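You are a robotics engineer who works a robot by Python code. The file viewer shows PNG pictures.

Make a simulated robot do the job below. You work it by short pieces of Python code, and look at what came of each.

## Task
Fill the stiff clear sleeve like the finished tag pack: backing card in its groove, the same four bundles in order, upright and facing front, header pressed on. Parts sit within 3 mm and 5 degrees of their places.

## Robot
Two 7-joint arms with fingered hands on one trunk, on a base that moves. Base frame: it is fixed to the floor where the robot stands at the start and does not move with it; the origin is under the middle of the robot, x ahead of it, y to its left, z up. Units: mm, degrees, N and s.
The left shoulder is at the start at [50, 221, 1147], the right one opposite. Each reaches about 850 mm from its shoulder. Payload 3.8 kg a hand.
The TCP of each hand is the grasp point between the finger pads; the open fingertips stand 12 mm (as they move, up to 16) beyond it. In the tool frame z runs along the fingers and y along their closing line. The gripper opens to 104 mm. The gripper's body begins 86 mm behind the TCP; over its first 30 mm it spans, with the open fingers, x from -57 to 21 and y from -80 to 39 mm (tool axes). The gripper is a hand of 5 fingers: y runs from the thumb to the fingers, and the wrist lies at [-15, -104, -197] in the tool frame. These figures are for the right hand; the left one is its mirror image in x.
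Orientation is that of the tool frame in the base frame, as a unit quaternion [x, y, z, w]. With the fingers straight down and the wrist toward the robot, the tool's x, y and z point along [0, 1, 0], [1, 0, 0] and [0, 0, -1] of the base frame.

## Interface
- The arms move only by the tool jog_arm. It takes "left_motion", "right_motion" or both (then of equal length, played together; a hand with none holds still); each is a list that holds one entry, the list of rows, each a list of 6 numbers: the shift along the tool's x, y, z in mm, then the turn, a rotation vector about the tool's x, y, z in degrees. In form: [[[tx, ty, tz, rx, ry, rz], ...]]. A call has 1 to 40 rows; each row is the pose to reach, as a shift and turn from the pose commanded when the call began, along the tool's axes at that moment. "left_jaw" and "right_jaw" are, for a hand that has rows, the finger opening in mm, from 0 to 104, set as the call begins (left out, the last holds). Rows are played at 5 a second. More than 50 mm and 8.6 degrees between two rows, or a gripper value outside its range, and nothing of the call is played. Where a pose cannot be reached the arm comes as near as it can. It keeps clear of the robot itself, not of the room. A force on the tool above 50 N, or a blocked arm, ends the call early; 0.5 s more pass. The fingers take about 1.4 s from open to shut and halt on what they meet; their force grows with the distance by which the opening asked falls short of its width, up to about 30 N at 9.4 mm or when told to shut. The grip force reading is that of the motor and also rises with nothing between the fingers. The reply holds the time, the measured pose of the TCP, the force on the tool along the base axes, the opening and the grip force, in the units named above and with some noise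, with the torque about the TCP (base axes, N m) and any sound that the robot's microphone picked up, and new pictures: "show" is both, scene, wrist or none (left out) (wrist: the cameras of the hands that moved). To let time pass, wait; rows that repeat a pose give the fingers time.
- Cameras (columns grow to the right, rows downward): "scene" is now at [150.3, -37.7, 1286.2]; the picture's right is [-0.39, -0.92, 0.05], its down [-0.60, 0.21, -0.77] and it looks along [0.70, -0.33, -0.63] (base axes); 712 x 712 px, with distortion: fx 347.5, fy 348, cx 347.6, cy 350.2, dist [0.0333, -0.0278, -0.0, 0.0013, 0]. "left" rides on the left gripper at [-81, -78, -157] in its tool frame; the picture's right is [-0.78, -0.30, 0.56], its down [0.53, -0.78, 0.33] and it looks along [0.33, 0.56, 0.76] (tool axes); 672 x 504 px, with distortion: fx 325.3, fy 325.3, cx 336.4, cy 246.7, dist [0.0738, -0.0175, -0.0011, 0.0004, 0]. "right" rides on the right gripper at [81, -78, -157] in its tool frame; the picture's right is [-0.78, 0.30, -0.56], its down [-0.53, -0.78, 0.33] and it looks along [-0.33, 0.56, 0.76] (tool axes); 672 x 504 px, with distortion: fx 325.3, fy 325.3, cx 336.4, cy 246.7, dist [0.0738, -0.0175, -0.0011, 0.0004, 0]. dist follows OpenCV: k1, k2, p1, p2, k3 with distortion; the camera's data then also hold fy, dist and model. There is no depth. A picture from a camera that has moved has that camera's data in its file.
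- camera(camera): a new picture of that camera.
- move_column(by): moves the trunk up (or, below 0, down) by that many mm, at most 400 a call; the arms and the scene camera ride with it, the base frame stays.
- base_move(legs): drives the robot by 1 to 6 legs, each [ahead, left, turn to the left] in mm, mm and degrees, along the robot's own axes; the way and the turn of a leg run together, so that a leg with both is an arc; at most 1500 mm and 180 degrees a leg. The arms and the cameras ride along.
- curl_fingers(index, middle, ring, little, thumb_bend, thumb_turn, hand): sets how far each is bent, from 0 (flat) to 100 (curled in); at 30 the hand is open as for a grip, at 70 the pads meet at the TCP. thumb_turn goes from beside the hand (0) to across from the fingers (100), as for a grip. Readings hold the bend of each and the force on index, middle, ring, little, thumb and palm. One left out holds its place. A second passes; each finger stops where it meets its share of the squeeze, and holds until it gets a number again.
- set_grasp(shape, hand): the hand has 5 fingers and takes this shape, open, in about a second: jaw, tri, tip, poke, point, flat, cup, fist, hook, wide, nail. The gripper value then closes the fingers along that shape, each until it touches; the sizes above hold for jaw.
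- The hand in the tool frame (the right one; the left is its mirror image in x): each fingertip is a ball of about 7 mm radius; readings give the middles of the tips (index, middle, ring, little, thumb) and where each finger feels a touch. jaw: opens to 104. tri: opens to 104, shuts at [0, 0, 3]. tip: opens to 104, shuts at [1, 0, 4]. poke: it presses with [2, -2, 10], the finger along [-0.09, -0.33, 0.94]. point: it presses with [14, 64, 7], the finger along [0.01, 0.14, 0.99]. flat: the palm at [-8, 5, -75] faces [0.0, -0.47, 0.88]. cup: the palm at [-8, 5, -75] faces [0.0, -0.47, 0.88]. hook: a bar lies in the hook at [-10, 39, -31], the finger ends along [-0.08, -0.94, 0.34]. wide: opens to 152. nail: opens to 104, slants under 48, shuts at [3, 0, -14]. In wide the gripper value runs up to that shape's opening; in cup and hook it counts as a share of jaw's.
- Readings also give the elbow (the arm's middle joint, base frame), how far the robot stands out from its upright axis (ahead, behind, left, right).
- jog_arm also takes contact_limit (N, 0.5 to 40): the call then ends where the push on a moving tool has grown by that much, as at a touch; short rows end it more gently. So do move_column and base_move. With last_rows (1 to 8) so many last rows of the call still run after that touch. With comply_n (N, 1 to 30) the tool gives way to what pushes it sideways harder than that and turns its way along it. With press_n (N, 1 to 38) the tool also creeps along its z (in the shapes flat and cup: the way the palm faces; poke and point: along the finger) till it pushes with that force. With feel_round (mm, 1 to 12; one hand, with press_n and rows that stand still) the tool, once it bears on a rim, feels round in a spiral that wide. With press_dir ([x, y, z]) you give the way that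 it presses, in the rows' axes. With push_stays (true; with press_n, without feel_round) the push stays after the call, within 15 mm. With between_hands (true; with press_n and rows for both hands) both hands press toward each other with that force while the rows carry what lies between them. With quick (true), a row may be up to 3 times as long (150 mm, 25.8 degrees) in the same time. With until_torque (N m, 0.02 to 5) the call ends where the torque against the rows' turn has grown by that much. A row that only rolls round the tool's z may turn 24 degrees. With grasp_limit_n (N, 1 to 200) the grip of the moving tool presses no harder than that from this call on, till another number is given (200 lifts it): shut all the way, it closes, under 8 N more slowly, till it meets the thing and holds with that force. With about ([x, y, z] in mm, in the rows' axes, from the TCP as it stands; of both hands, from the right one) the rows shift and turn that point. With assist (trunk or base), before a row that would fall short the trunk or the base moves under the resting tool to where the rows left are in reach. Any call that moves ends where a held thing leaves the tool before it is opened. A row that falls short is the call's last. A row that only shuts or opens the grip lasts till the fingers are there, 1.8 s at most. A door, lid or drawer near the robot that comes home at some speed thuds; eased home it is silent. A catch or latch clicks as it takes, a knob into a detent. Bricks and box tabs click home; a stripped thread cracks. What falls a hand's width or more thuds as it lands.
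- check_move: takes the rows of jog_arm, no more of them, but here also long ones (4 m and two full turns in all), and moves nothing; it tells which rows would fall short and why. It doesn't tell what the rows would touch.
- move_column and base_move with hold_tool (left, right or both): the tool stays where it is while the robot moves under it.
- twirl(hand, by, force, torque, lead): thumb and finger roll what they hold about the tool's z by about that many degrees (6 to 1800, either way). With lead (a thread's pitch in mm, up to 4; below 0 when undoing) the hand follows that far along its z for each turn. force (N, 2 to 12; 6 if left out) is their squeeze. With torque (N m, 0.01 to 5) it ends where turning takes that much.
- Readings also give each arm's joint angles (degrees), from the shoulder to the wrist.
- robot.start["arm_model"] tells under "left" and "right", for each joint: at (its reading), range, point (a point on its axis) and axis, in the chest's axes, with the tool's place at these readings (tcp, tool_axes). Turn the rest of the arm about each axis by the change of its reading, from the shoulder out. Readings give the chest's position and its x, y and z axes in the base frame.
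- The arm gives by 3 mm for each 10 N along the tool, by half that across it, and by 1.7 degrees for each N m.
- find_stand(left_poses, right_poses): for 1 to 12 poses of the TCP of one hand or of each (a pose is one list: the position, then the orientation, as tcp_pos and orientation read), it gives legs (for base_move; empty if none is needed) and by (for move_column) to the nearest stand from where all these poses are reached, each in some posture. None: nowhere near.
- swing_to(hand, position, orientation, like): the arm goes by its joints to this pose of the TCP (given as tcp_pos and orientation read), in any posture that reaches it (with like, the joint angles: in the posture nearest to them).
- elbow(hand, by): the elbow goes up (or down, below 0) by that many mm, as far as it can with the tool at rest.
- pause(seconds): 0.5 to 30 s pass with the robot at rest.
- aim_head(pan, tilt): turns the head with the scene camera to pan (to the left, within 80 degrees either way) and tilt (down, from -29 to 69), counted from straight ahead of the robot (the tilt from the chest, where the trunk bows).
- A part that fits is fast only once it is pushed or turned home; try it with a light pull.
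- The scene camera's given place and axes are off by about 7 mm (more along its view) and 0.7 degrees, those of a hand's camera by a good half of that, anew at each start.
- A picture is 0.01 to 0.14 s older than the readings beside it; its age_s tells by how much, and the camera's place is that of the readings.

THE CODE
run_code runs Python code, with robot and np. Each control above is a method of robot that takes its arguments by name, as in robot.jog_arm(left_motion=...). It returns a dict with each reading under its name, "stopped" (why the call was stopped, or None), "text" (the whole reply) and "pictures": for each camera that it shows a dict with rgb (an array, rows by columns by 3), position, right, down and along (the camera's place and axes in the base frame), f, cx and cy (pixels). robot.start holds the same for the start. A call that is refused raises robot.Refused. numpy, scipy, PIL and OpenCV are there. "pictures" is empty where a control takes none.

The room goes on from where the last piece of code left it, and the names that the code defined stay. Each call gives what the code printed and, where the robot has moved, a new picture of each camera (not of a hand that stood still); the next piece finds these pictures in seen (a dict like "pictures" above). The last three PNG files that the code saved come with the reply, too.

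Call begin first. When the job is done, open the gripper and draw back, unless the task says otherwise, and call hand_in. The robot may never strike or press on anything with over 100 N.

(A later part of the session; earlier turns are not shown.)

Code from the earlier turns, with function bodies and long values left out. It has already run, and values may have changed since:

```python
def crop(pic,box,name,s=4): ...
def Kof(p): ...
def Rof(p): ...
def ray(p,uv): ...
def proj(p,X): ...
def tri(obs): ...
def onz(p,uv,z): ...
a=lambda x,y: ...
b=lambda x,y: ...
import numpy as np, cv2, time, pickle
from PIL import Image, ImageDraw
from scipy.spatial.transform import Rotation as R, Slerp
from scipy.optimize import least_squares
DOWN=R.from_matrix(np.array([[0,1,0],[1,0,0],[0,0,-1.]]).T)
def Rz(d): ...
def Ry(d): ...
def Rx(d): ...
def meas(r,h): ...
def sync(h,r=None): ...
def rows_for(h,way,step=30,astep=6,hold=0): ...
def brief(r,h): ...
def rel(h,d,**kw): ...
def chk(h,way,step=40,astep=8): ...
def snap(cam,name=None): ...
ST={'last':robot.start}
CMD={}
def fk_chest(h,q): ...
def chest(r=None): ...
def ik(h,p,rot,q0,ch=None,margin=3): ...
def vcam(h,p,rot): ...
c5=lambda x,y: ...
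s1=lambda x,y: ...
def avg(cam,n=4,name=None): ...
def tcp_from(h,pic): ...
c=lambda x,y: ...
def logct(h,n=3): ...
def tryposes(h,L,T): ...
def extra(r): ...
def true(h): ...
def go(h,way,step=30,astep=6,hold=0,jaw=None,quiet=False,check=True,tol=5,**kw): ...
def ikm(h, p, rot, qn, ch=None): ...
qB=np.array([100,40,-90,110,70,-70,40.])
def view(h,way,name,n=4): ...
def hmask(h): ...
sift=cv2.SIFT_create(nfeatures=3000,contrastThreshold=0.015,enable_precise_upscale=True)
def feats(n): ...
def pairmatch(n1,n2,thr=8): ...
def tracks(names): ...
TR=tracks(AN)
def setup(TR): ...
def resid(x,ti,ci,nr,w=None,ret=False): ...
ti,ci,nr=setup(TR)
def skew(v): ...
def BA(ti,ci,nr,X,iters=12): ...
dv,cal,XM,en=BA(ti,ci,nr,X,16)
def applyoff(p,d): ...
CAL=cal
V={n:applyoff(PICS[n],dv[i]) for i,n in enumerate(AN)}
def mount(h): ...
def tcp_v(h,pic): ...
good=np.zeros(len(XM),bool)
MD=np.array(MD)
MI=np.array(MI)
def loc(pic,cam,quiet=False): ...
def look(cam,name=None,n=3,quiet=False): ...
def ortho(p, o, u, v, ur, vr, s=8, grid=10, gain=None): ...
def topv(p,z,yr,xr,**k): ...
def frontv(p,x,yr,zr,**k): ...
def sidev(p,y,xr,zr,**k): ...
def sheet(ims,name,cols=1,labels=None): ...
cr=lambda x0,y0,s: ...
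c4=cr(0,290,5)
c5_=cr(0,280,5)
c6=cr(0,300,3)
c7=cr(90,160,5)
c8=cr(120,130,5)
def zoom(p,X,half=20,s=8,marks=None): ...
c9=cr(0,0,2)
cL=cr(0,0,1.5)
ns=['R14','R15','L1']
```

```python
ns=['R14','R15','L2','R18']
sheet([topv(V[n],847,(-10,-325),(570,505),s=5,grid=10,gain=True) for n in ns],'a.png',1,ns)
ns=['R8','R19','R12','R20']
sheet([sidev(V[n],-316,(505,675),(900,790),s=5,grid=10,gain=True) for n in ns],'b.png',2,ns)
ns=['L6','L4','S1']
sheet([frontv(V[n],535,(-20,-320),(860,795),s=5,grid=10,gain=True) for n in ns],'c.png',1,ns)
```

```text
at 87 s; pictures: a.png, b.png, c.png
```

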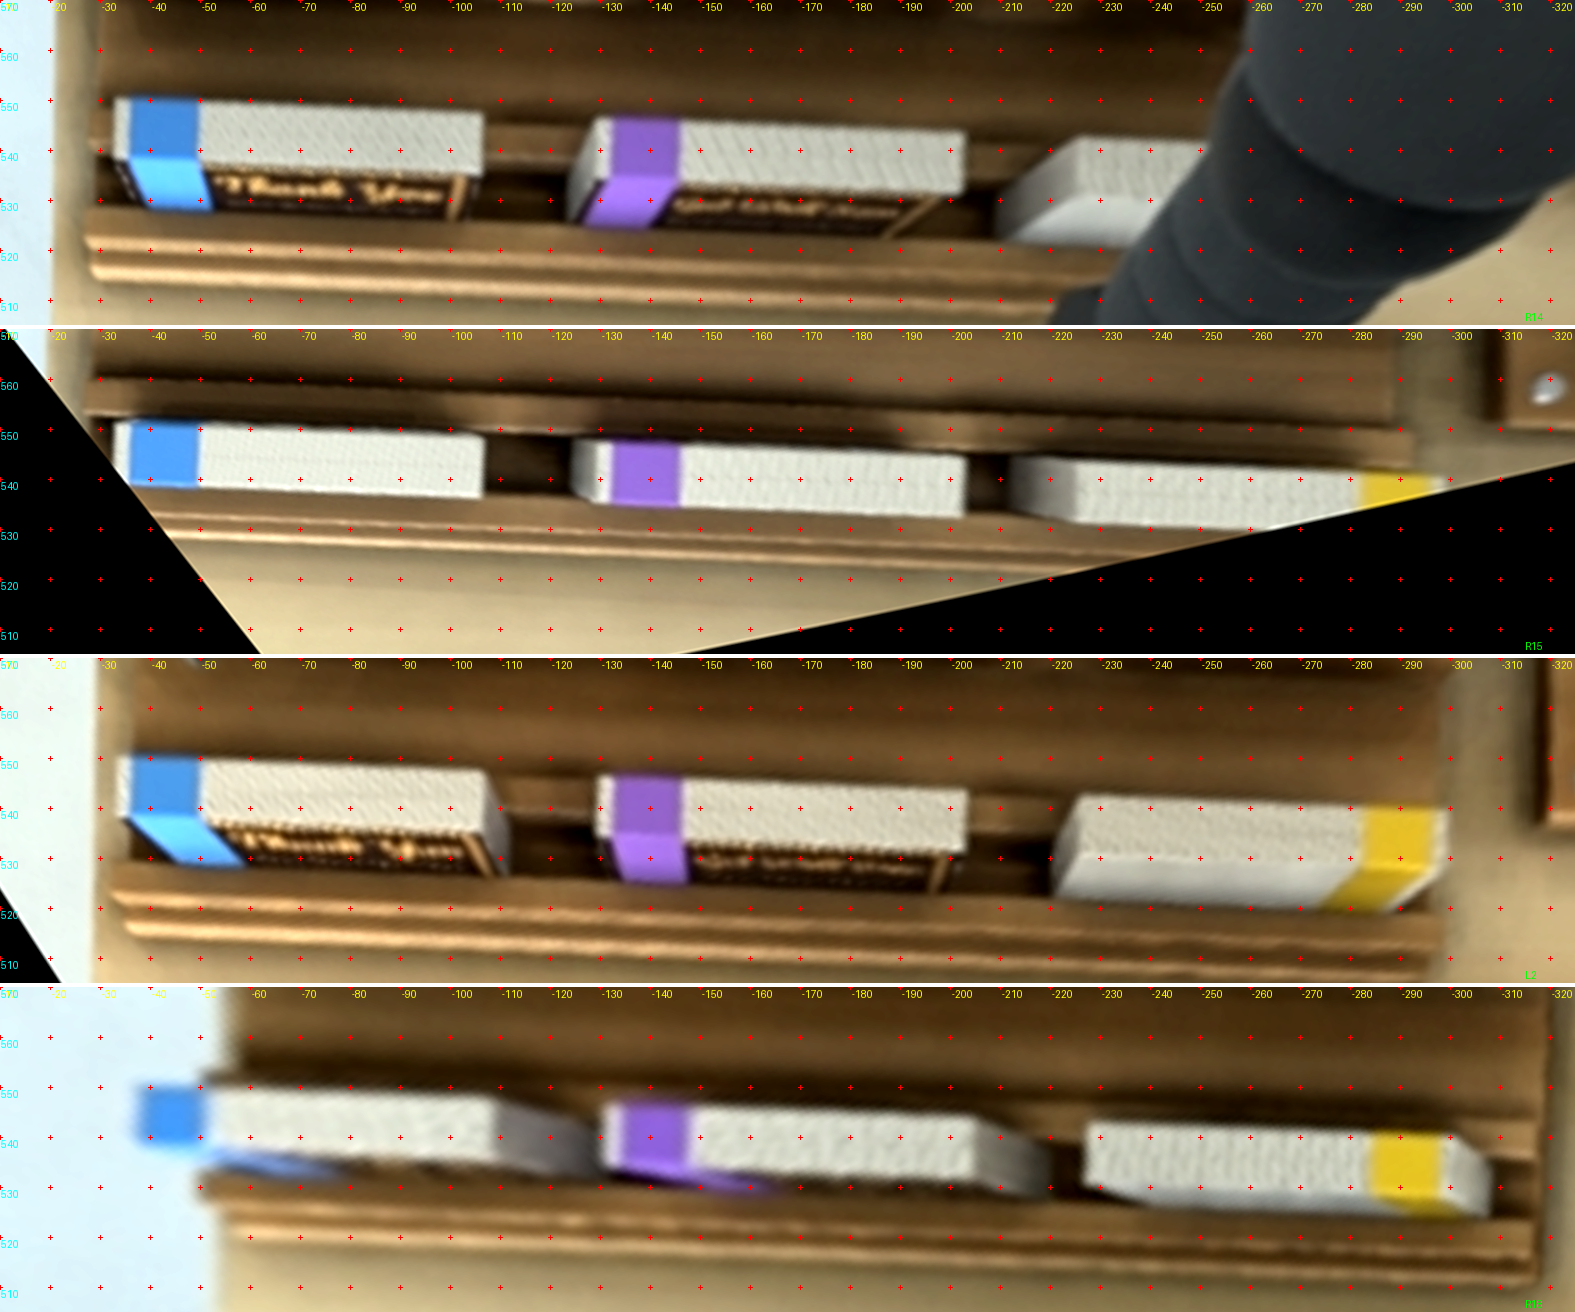

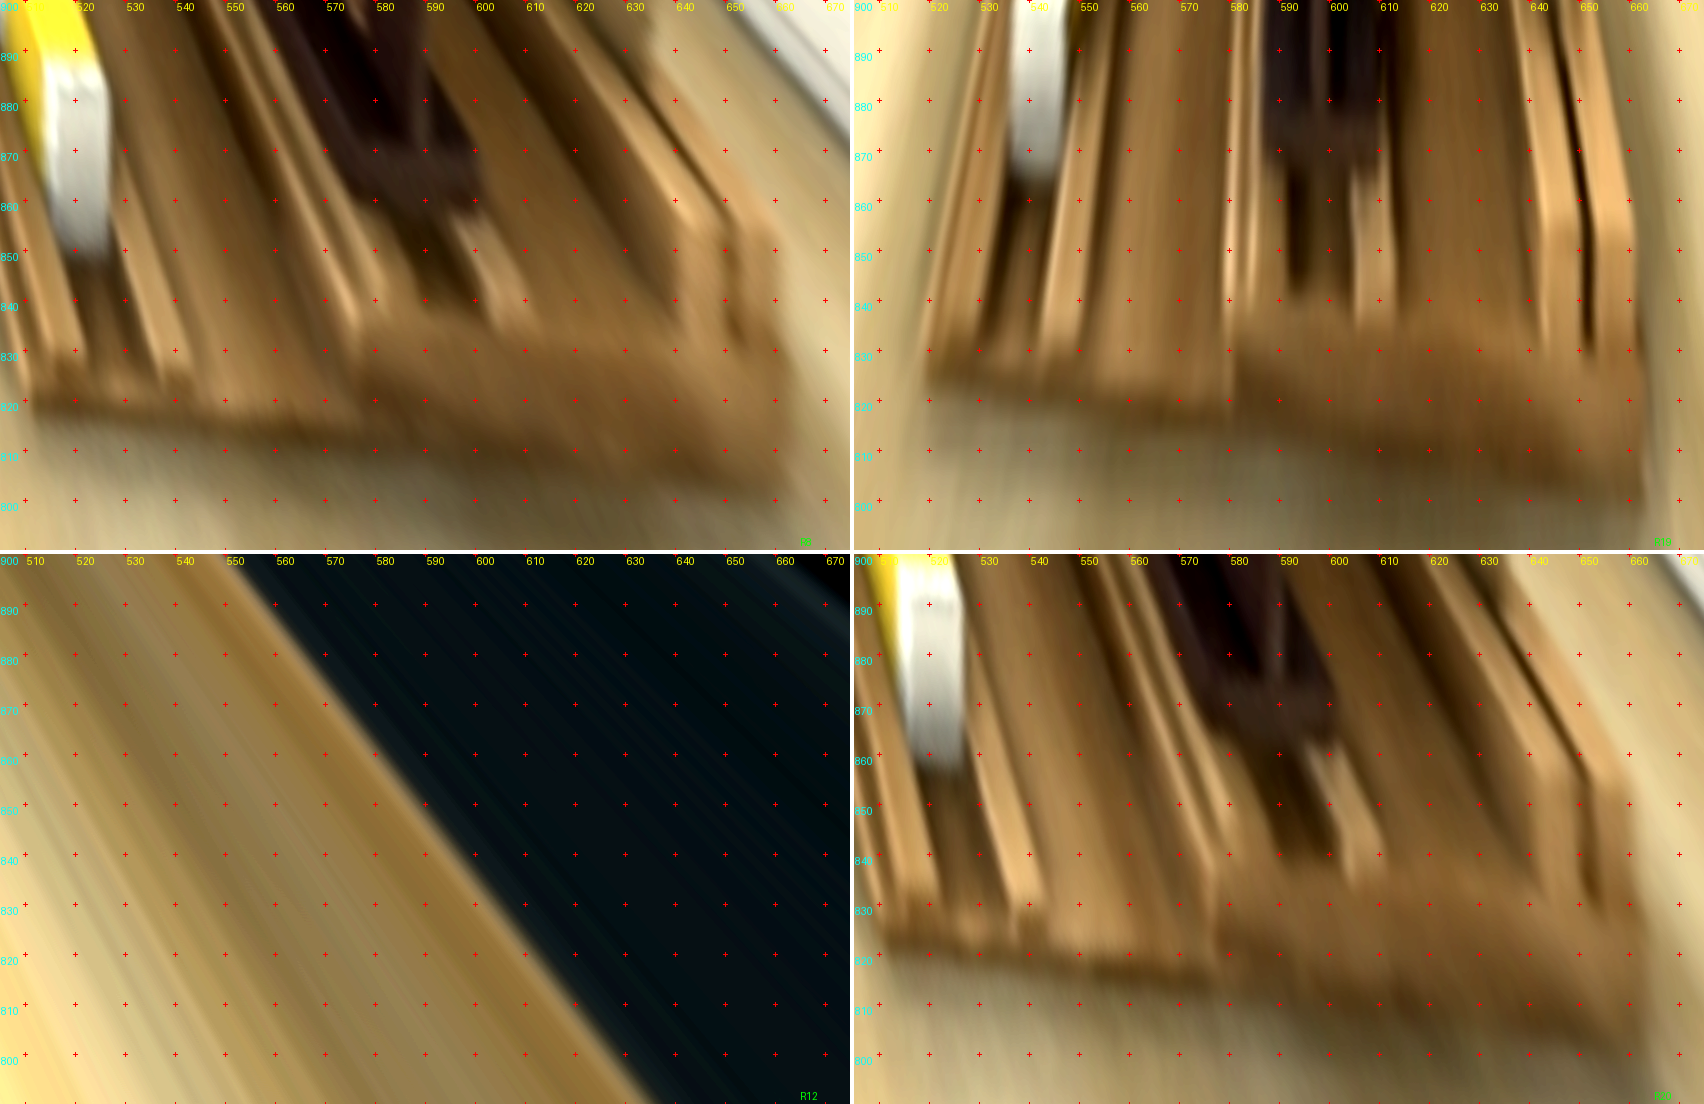

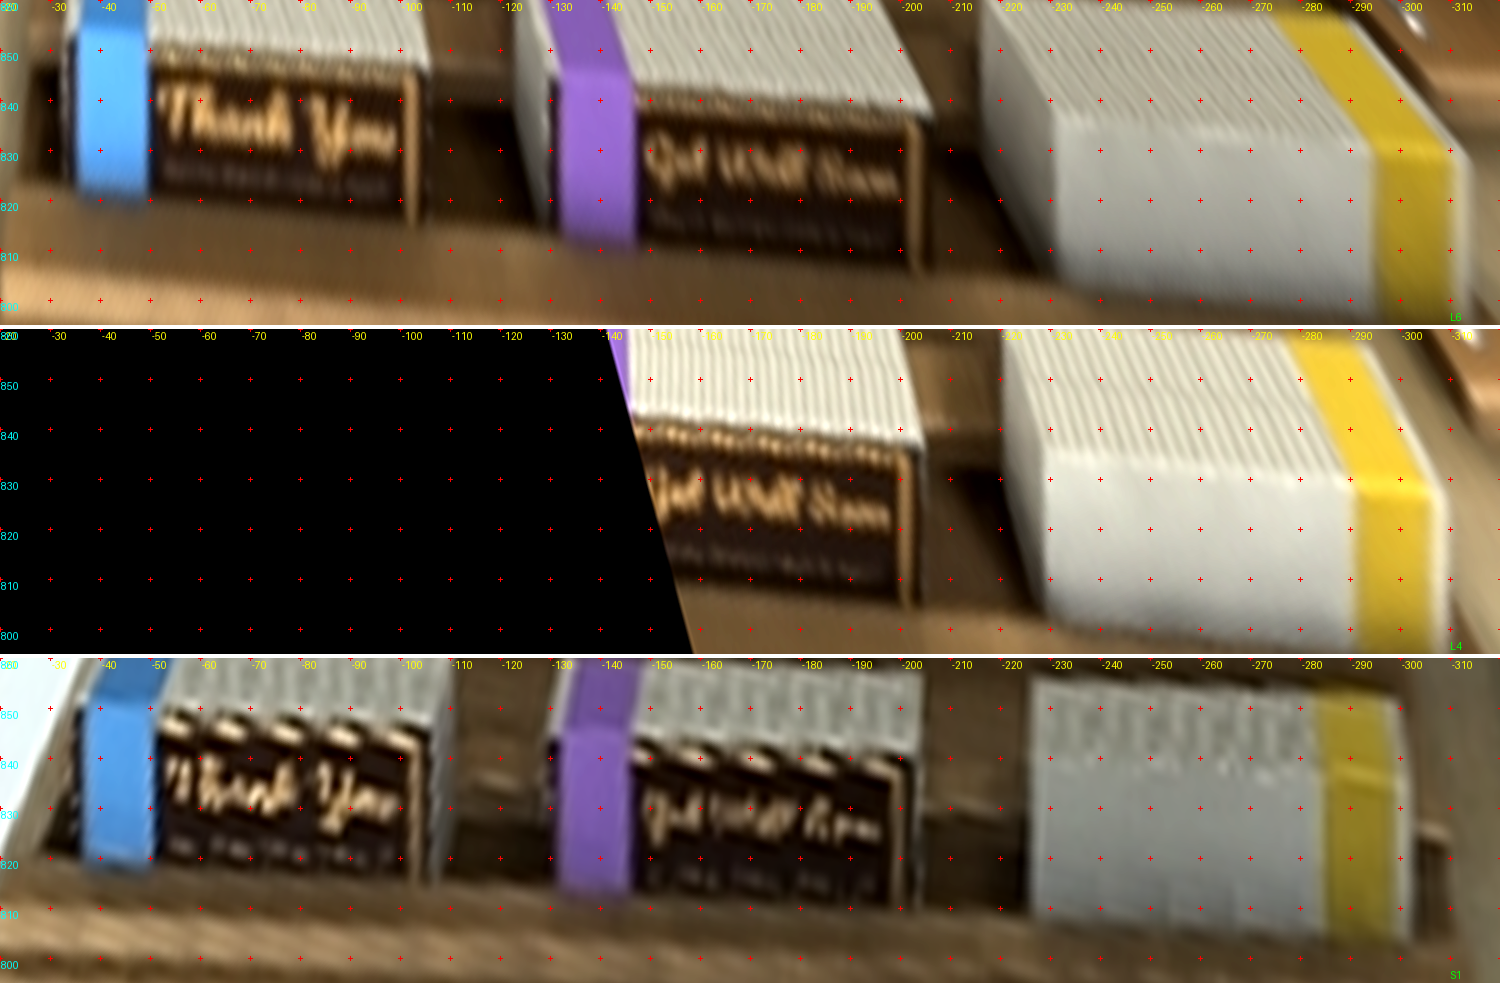

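```python
r=robot.set_grasp(shape='tri',hand='right');ST['last']=r;print(r['right_fingertips'],r['right_bend'])
for w_ in (50,36,24,13,2):
    r=go('right',(CMD['right'][0],None),hold=4,jaw=w_,quiet=True,check=False);print(w_,r['right_gripper_width'],r['right_fingertips'],r['right_gripper_force'])
r=robot.set_grasp(shape='fist',hand='left');ST['last']=r;print(r['left_fingertips'])
def spheres(h,p,rot,q=None):
    sx=1 if h=='right' else -1
    loc_=[(sx*x,y,z,28) for x in(-32,0) for y,z in((-25,-40),(15,-38),(-25,-80),(10,-80),(-40,-115))]+[(-15*sx,-70,-155,42),(-15*sx,-104,-197,50),(sx*88,-89,-172,32),(sx*40,-95,-185,20)]
    L=np.array(loc_,float);S=np.c_[np.array(p)+rot.apply(L[:,:3]),L[:,3]]
    if q is not None:
        cc,A=chest();pts=fk_chest(h,q)[2]@A.T+cc
        fa=[pts[3]+(pts[5]-pts[3])*t for t in np.linspace(0,1,8)];S=np.r_[S,np.c_[fa,np.full(8,48)]]
    return S
BOX=[((460,-1100,700),(1050,-10,802)),((510,-322,790),(672,-22,872)),((585,-312,790),(615,-222,896)),((575,-453,790),(601,-370,967)),((540,-720,790),(600,-530,950)),((720,-465,790),(920,-40,900)),((775,-465,790),(920,-40,990)),((820,-465,790),(920,-40,1075)),((760,-640,790),(880,-520,1000))]
def clear(S,boxes=BOX):
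    d=1e9
    for lo,hi in boxes:
        v=np.maximum(np.maximum(np.array(lo)-S[:,:3],S[:,:3]-np.array(hi)),0);d=min(d,(np.linalg.norm(v,axis=1)-S[:,3]).min())
    return d
RSP=[]
for z in (975,1020,1070,1125):
    q,e=ikm('right',[592,-411,z],DOWN,qB);RSP.append(spheres('right',[592,-411,z],DOWN,q));RSP.append(np.array([[592,-411,z,25],[592,-440,z,25],[592,-385,z,15]]))
RSP=np.vstack(RSP)
def dss(a,b): return (np.linalg.norm(a[:,None,:3]-b[None,:,:3],axis=2)-a[:,None,3]-b[None,:,3]).min()
rng=np.random.default_rng(0);res=[];t0=time.time()
tL,ML=mount('left');qL=np.array(ST['last']['left_joint angles'])
for it in range(6000):
    cp=np.array([rng.uniform(570,615),rng.uniform(-290,-180),rng.uniform(975,1070)])
    d=np.array([590,-400,965])-cp;d/=np.linalg.norm(d)
    uv=np.array([rng.uniform(400,600),rng.uniform(70,400)]);dc=np.r_[(uv-[336,247])/325,1];dc/=np.linalg.norm(dc)
    Rc=R.from_rotvec(d*rng.uniform(-np.pi,np.pi))*R.align_vectors([d],[dc])[0]
    rot=Rc*R.from_matrix(ML.T);p=cp-rot.apply(tL);S=spheres('left',p,rot)
    c1=clear(S);c2=dss(S,RSP)
    if c1<25 or c2<20: continue
    q,e=ikm('left',p,rot,qL)
    if e>1: continue
    S=spheres('left',p,rot,q);c1=clear(S);c2=dss(S,RSP)
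    if c1<25 or c2<20: continue
    res.append((np.linalg.norm(cp-[590,-400,965]),cp,uv,p,rot,q,c1,c2))
    if time.time()-t0>60: break
res.sort(key=lambda x:x[0]);print(it,len(res))
for x_ in res[:12]: print(round(x_[0]),x_[1],x_[2].round(),x_[3].round(),x_[4].apply([0,0,1]).round(2)*10,x_[5].round(),round(x_[6]),round(x_[7]))
```

```text
[[8.1, 57.9, 3.1], [-9.3, 58.9, 3.3], [-25.5, -6.7, -51.7], [-36.6, -8.9, -55.6], [-0.3, -58.3, 1.8]] [31.0, 30.0, 93.0, 92.0, 30.0, 97.0]
50 49.6 [[8.8, 31.8, 3.5], [-9.0, 32.4, 3.9], [-24.8, -7.8, -55.0], [-37.7, -7.8, -61.8], [0.5, -33.0, 3.1]] 0.0
36 34.7 [[9.3, 25.4, 3.9], [-8.0, 24.9, 4.8], [-24.8, -7.8, -55.0], [-37.7, -7.8, -61.8], [-0.3, -25.3, 2.8]] 0.0
24 24.5 [[9.0, 18.4, 4.2], [-9.3, 18.7, 4.0], [-23.7, -7.4, -55.4], [-36.2, -8.0, -62.9], [-0.4, -20.2, 3.3]] 0.1
13 13.0 [[8.1, 13.8, 4.4], [-9.1, 12.7, 4.5], [-24.3, -6.9, -55.4], [-36.2, -8.0, -62.9], [-0.4, -14.8, 2.7]] 0.0
2 0.3 [[11.2, 0.7, 2.8], [-8.0, 1.0, 3.3], [-25.5, -6.5, -63.7], [-36.4, -6.9, -69.4], [0.9, -1.2, 0.9]] 30.1
[[-5.5, -5.5, -55.4], [10.5, -7.8, -55.8], [24.7, -9.4, -59.0], [36.8, -11.2, -61.7], [-21.8, 20.4, -20.0]]
1812 264
119 [ 604.9 -282.8  978.5] [584.  97.] [ 449. -397.  986.] [-4.  -7.9  4.6] [ 51.  11. -54.  83. 116. -70. 109.] 49 57
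120 [ 600.5 -282.5  986. ] [405. 151.] [ 496. -444.  976.] [-2.8 -8.2  5. ] [ 45.   7. -54.  82. 107. -45.  90.] 27 21
121 [ 614.7 -287.4 1000.5] [585. 233.] [ 470. -415.  995.] [-2.3 -9.7  0.7] [ 75.  11. -72.  78. 124. -70. 149.] 62 25
124 [ 570.5 -279.7  989.2] [596. 290.] [ 480. -450.  984.] [ 1.3 -9.9  0.3] [ 90.  15. -94.  91. 133. -36. 164.] 64 22
124 [ 581.5 -278.8  991.1] [476. 285.] [ 524. -450.  925.] [ 1.2 -9.9  1. ] [ 106.    6. -122.   92.  134.    0.  142.] 27 27
126 [ 594.6 -276.1  989. ] [588.  95.] [ 473. -415. 1045.] [-0.6 -8.8  4.7] [ 55.  12. -56.  88. 122. -59. 140.] 59 31
126 [ 586.2 -287.4 1022.2] [502.  86.] [ 460. -414.  951.] [-4.1 -9.   1.4] [ 59.  16. -65.  91.  98. -56. 112.] 36 56
128 [ 604.2 -281.7 1011.1] [465. 258.] [ 511. -434.  937.] [ -0.6 -10.    0.1] [ 70.  15. -76.  89.  90. -47. 148.] 33 21
128 [ 579.2 -275.7  995.5] [521.  92.] [ 482. -438. 1033.] [ 0.5 -8.8  4.7] [ 58.  16. -64.  95. 114. -39. 140.] 67 26
129 [ 588.8 -277.3 1005.5] [570. 127.] [ 456. -412.  968.] [-2.9 -9.3  2.2] [ 60.  17. -66.  93. 105. -57. 127.] 50 53
130 [ 605.5 -272.3  979.9] [591.  77.] [ 446. -380.  978.] [-4.7 -7.6  4.5] [ 50.  12. -53.  83. 116. -73. 102.] 39 69
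131 [ 584.  -282.6 1023. ] [468. 125.] [ 478. -431.  961.] [-2.5 -9.5  1.8] [ 59.  16. -66.  94.  91. -48. 125.] 46 38
at 98 s; pictures: scene, right, left
```

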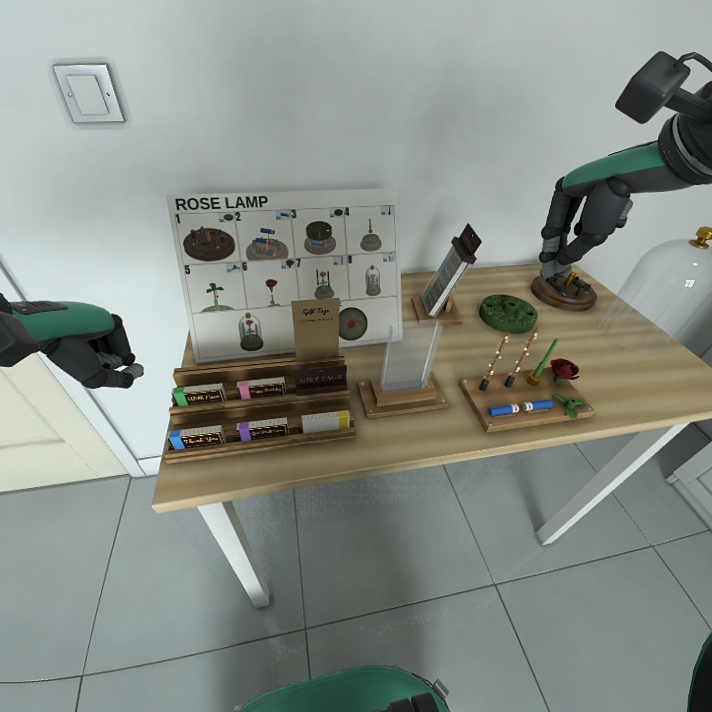

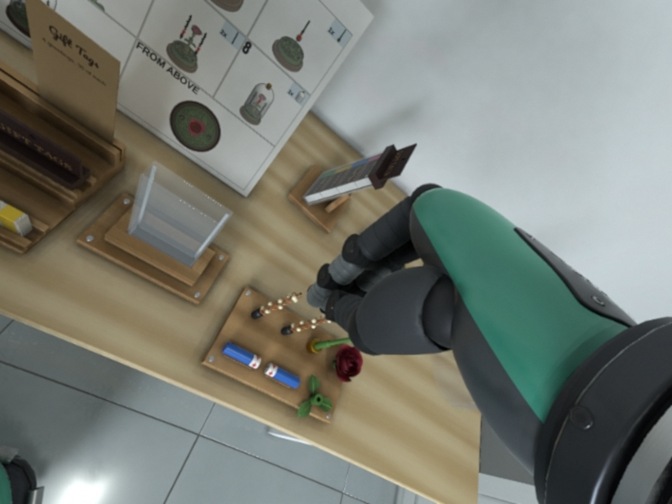

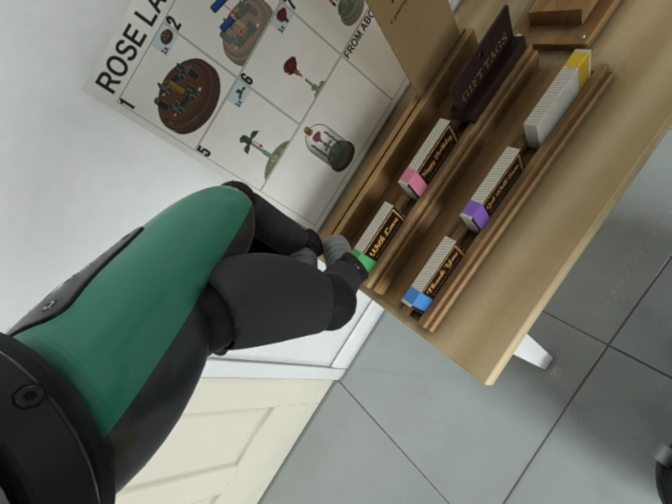

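```python
r=go('right',(CMD['right'][0],None),hold=3,jaw=30,quiet=True,check=False)
CARDBOX=((648,-308,790),(662,-230,982))
def campose(cp,tgt,uv,roll):
    d=np.array(tgt,float)-cp;d/=np.linalg.norm(d);dc=np.r_[(np.array(uv)-[336,247])/325,1];dc/=np.linalg.norm(dc)
    Rc=R.from_rotvec(d*np.radians(roll))*R.align_vectors([d],[dc])[0];rot=Rc*R.from_matrix(ML.T);return np.array(cp)-rot.apply(tL),rot
cands=[]
for uv in((540,150),(560,200),(510,130)):
    for roll in range(-180,180,10):
        p,rot=campose(np.array([594,-272,1000.]),[590,-400,965],uv,roll);S=spheres('left',p,rot)
        if clear(S,BOX+[CARDBOX])<20 or dss(S,RSP)<20: continue
        q,e=ikm('left',p,rot,qL);S=spheres('left',p,rot,q)
        if e<1: print(uv,roll,p.round(),q.round(),round(clear(S,BOX+[CARDBOX])),round(dss(S,RSP)))
```

```text
at 101 s; pictures: scene, right
```

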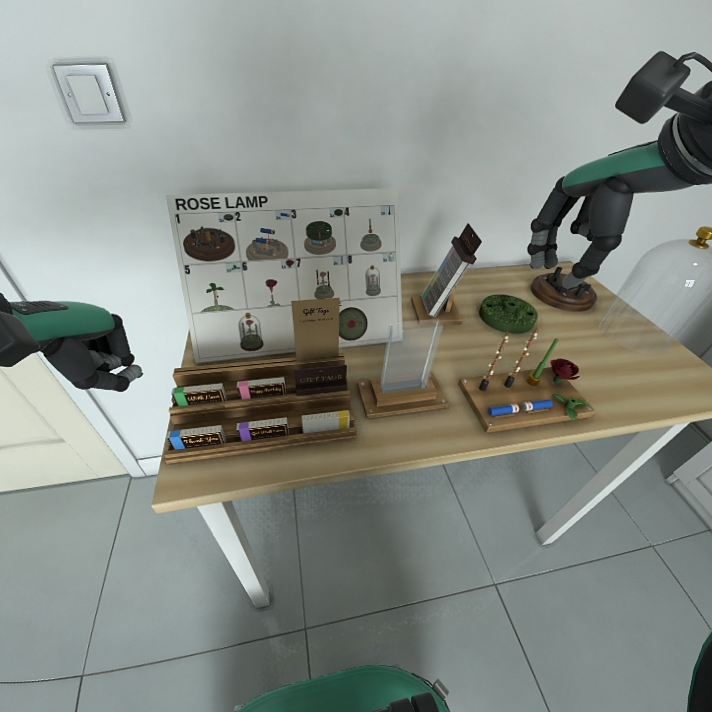

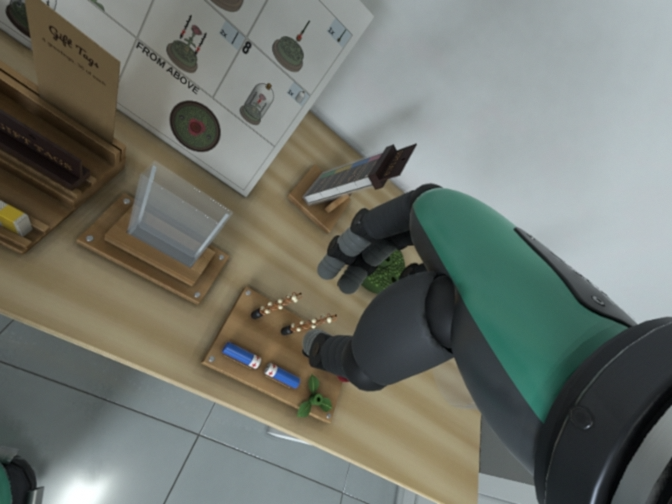

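```python
for uv in((540,150),(560,200),(510,130)):
    for roll in range(-180,180,10):
        p,rot=campose(np.array([594,-272,1000.]),[590,-400,965],uv,roll);S=spheres('left',p,rot)
        if clear(S,BOX)<20 or dss(S,RSP)<20: continue
        q,e=ikm('left',p,rot,qL);S=spheres('left',p,rot,q)
        if e<1: print(uv,roll,p.round(),q.round(),round(clear(S,BOX)),round(dss(S,RSP)),round(clear(spheres('left',p-[15,0,0],rot),[CARDBOX])))
```

```text
(540, 150) -90 [ 708. -428.  994.] [ 84.  -6. -77.  31. -19.  44.  62.] 25 22 16
(540, 150) 50 [ 476. -424. 1009.] [ 63.  16. -66.  91. 114. -51. 142.] 68 28 29
(540, 150) 60 [ 470. -419.  989.] [ 61.  17. -65.  92. 109. -53. 134.] 65 37 30
(540, 150) 70 [ 466. -413.  969.] [ 58.  17. -64.  92. 105. -55. 125.] 45 46 31
(540, 150) 80 [ 467. -408.  948.] [ 56.  17. -63.  91. 101. -56. 115.] 26 55 32
(560, 200) -90 [ 699. -434. 1003.] [ 84. -12. -76.  19. -11.  54.  60.] 30 20 4
(560, 200) 50 [ 476. -424.  995.] [ 71.  17. -74.  90. 117. -51. 149.] 66 27 30
(560, 200) 60 [ 472. -419.  976.] [ 67.  17. -71.  92. 109. -53. 143.] 61 36 31
(560, 200) 70 [ 471. -413.  956.] [ 64.  18. -69.  92. 103. -54. 135.] 40 45 32
(560, 200) 80 [ 473. -408.  936.] [ 59.  17. -66.  92.  95. -56. 127.] 21 55 33
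(510, 130) 50 [ 480. -427. 1012.] [ 59.  16. -63.  92. 111. -49. 137.] 64 25 30
(510, 130) 60 [ 473. -422.  993.] [ 57.  16. -63.  92. 109. -51. 127.] 63 34 30
(510, 130) 70 [ 469. -416.  973.] [ 55.  16. -62.  91. 105. -53. 117.] 45 44 31
(510, 130) 80 [ 469. -410.  952.] [ 51.  15. -59.  90. 100. -56. 107.] 26 53 32
at 101 s; pictures: none, as the robot has not moved
```

```python
LP,LR=campose(np.array([594,-272,1000.]),[590,-400,965],(540,150),65);print(LP)
def pathclear(h,way,boxes,other=None):
    rows,_=rows_for(h,way,30,8);p0,r0=CMD[h];q=np.array(ST['last'][h+'_joint angles']);m=1e9;mo=1e9;we=0
    for rw in rows:
        p=p0+r0.apply(rw[:3]);rot=r0*R.from_rotvec(np.radians(rw[3:]));q,e=ikm(h,p,rot,q);S=spheres(h,p,rot,q);we=max(we,e)
        m=min(m,clear(S,boxes))
        if other is not None: mo=min(mo,dss(S,other))
    return round(m),round(mo),round(we,1),len(rows)
def cur(h): return spheres(h,*CMD[h],np.array(ST['last'][h+'_joint angles']))
r=go('right',([560,-600,1130],DOWN),quiet=True)
LPARK=np.array([420,-200,1030.])
way=[(LPARK,LR)];print(pathclear('left',way,BOX+[CARDBOX],cur('right')))
way2=way+[(LP+[-45,0,20],LR),(LP+[-15,0,0],LR)];print(pathclear('left',way2,BOX+[CARDBOX],cur('right')))
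print(chk('left',way2)['text'])
```

```text
[ 467.5 -416.1  979.1]
(101, 373, np.float64(0.0), 18)
(30, 238, np.float64(0.0), 28)
every row is in reach
left fingertips at the last pose, as now bent (base frame): [[469.0, -361.0, 965.0], [455.0, -357.0, 968.0], [441.0, -349.0, 971.0], [431.0, -341.0, 972.0], [470.0, -407.0, 951.0]]
at 102 s; pictures: scene, right
```

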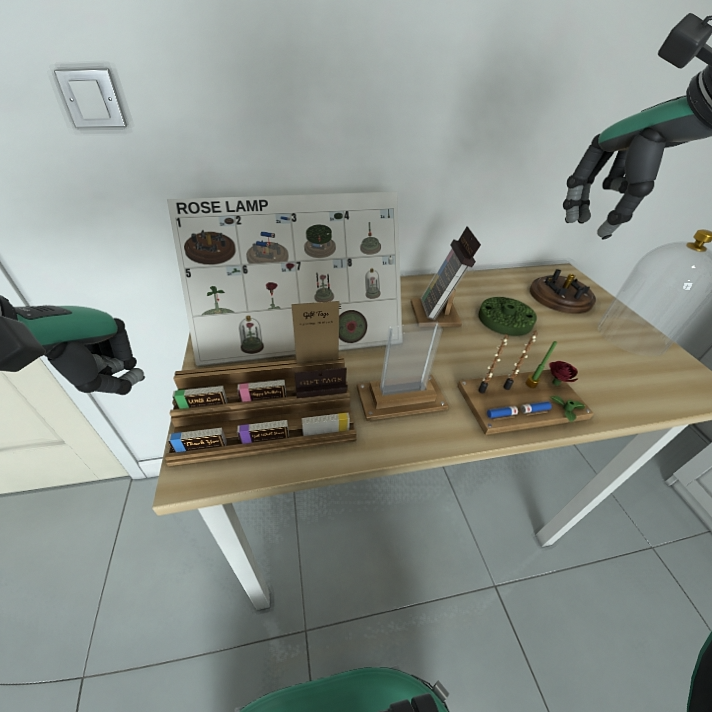

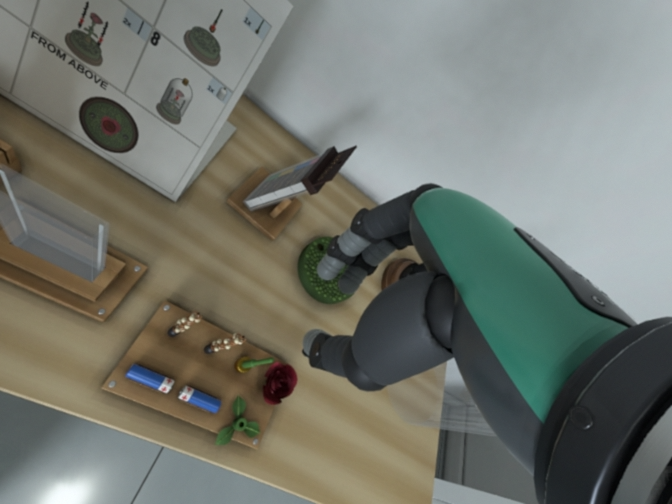

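```python
r=go('left',way)
r=go('left',[(LP+[-45,0,20],LR)],hold=2);print(r['left_joint angles'],r['left_elbow'])
p=look('left','L7',4);print(p['position'])
```

```text
left t 107.1 pos [ 418.  -199.5 1027.4] err [-2.   0.5 -2.6] rerr [0.2 0.1 0.1] F [-0.1, -0.5, 0.3] w 0.2 gf 0.1 ff [0.1, 0.1, 0.0, 0.1, 0.1, 0.0] stop None
left t 109.4 pos [ 421.  -416.5  994.4] err [-1.5 -0.4 -4.7] rerr [ 0.3 -0.1 -0.1] F [-0.2, -0.3, -0.2] w 0.2 gf 0.1 ff [0.0, 0.0, 0.1, 0.0, 0.0, 0.1] stop None
[81.9, 24.5, -90.9, 103.5, 129.6, -31.8, 125.8] [382.6, 114.3, 1071.6]
loc left 9 5 0.6 [ 0.46 -0.2   0.07  0.03  0.03  0.01]
[ 546.5 -272.4 1015.7]
at 109 s; pictures: scene, left
```

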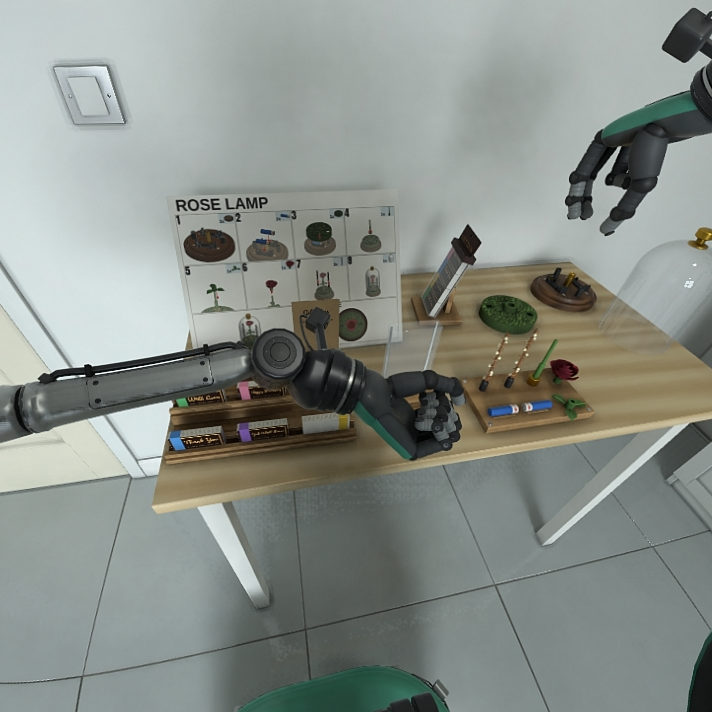

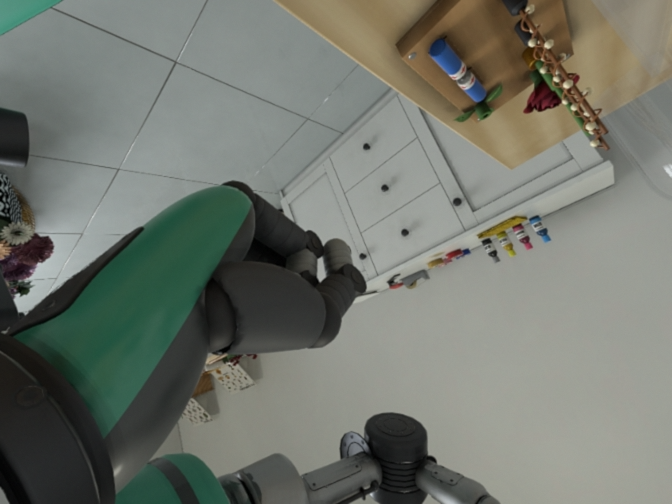

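```python
CMD['left']=(CMD['left'][0]+[-2,-0.2,-3],CMD['left'][1])
r=go('left',[(LP+[-12,0,0],LR)],hold=2,step=10)
p=look('left','L8',6);print(p['position'])
im=Image.fromarray(p['rgb']).crop((470,20,672,240)).resize((202*5,220*5),Image.BICUBIC).rotate(180);im.save('a.png')
sheet([sidev(p,-373,(568,610),(980,935),s=16,grid=5,gain=True),sidev(p,-450,(568,610),(980,935),s=16,grid=5,gain=True)],'b.png',2)
```

```text
left t 110.6 pos [ 456.4 -415.4  978.8] err [ 0.9  0.7 -0.3] rerr [ 0.2  0.  -0. ] F [-0.7, -0.2, 0.0] w 0.2 gf 0.1 ff [0.1, 0.1, 0.0, 0.1, 0.0, 0.0] stop None
loc left 6 1 1.56 [ 0.04 -0.58 -0.27  0.1   0.01 -0.01]
[ 582.6 -271.3 1000.9]
at 111 s; pictures: scene, left, a.png, b.png
```

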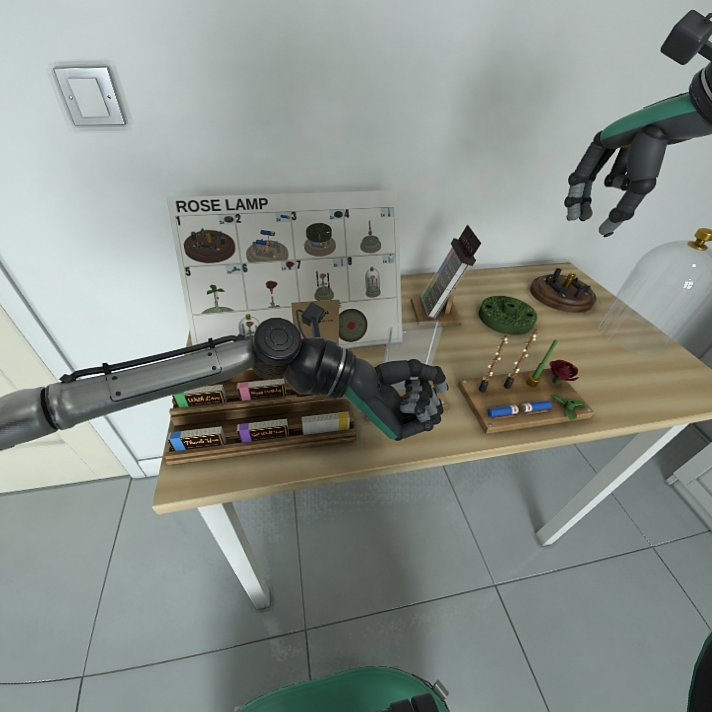

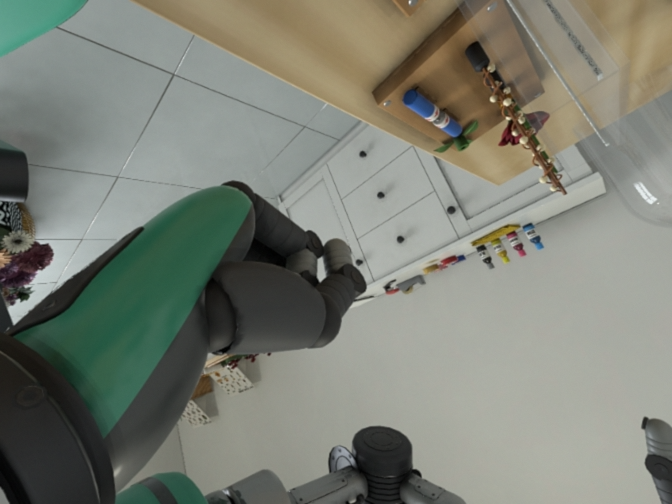

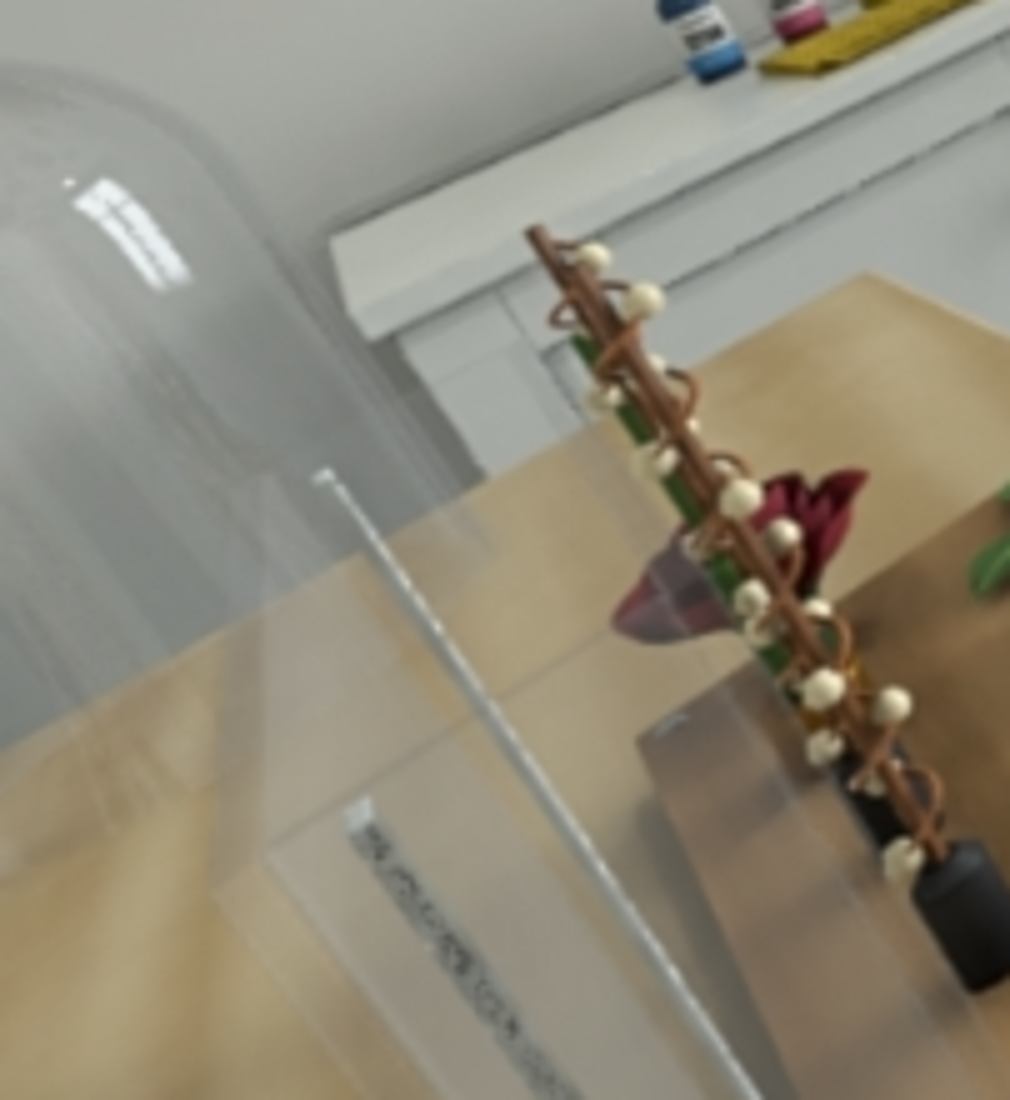

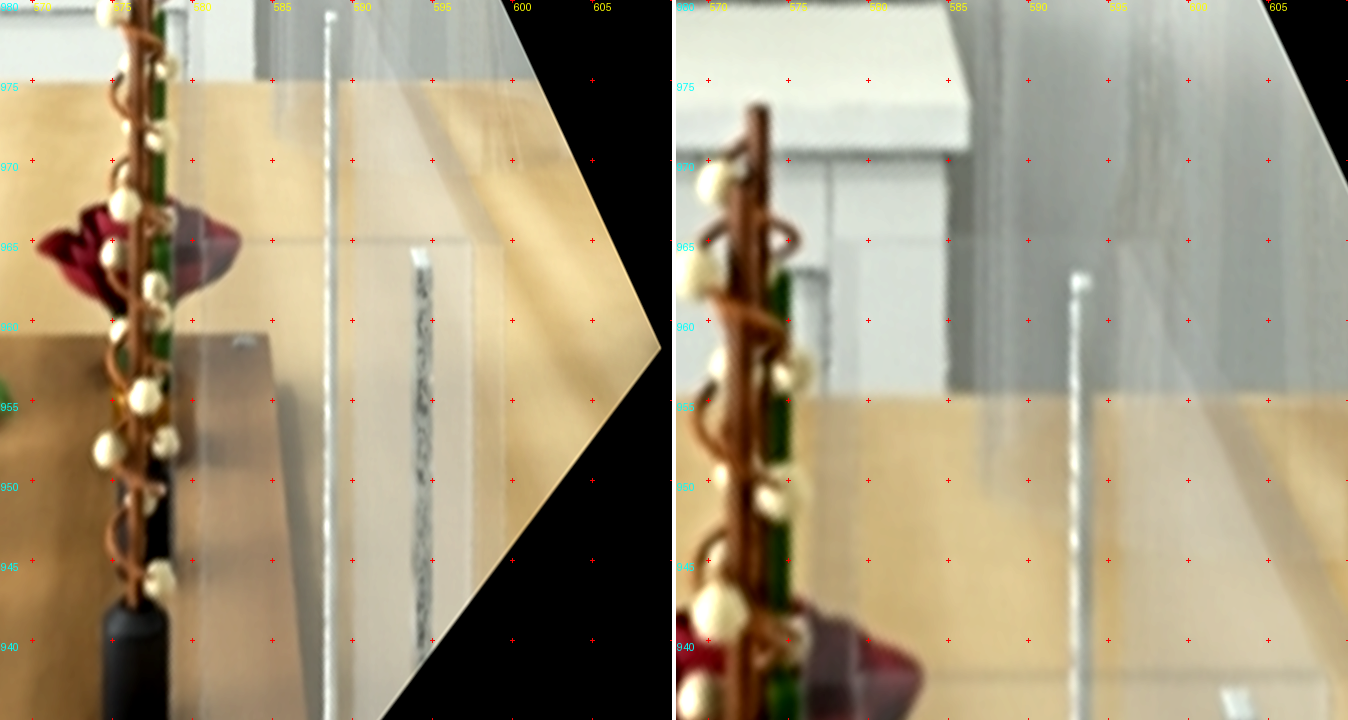

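```python
LPARK=np.array([400,-130,1000.])
way=[(LP+[-60,0,15],LR),(LPARK,LR)];print(pathclear('left',way,BOX+[CARDBOX]))
r=go('left',way)
RK=Rz(-2)*DOWN
way=[([600,-400,1100],RK),([656.5,-269,1040],RK)];print(pathclear('right',way,BOX+[CARDBOX],cur('left')))
r=go('right',way,hold=1);p1=look('right','R21')
r=go('right',([656.5,-269,1003],RK),hold=2,step=15);p2=look('right','R22')
print(tcp_v('right',p2)[0])
ns=['R21','R22','R6','R16','R19','L3']
sheet([topv(V[n],979.5,(-222,-316),(672,640),s=9,grid=5,gain=True) for n in ns],'a.png',2,ns)
```

```text
(53, 1000000000, np.float64(0.0), 12)
left t 113.6 pos [ 399.4 -127.7 1000.4] err [-0.6  2.3  0.4] rerr [ 0.3 -0.   0.1] F [1.1, -0.8, 0.1] w 0.2 gf 0.1 ff [0.0, 0.0, 0.0, 0.1, 0.0, 0.1] stop None
(68, 210, np.float64(0.0), 13)
right t 116.8 pos [ 655.7 -268.3 1040.4] err [-0.8  0.7  0.4] rerr [0.2 0.1 0.1] F [0.1, 0.6, 0.5] w 27.4 gf 0.1 ff [0.0, 0.0, 0.0, 0.1, 0.0, 0.0] stop None
loc right 201 144 0.33 [ 0.37 -0.46  0.61  0.07 -0.06 -0.03]
right t 117.8 pos [ 656.4 -270.1 1005.3] err [-0.1 -1.1  2.3] rerr [0.2 0.1 0.2] F [0.6, -1.3, 1.0] w 27.4 gf 0.0 ff [0.0, 0.0, 0.0, 0.0, 0.0, 0.1] stop None
loc right 173 121 0.35 [-1.1  -0.75 -0.67 -0.03 -0.15 -0.09]
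[ 656.7 -268.9 1004. ]
at 118 s; pictures: scene, right, left, a.png
```

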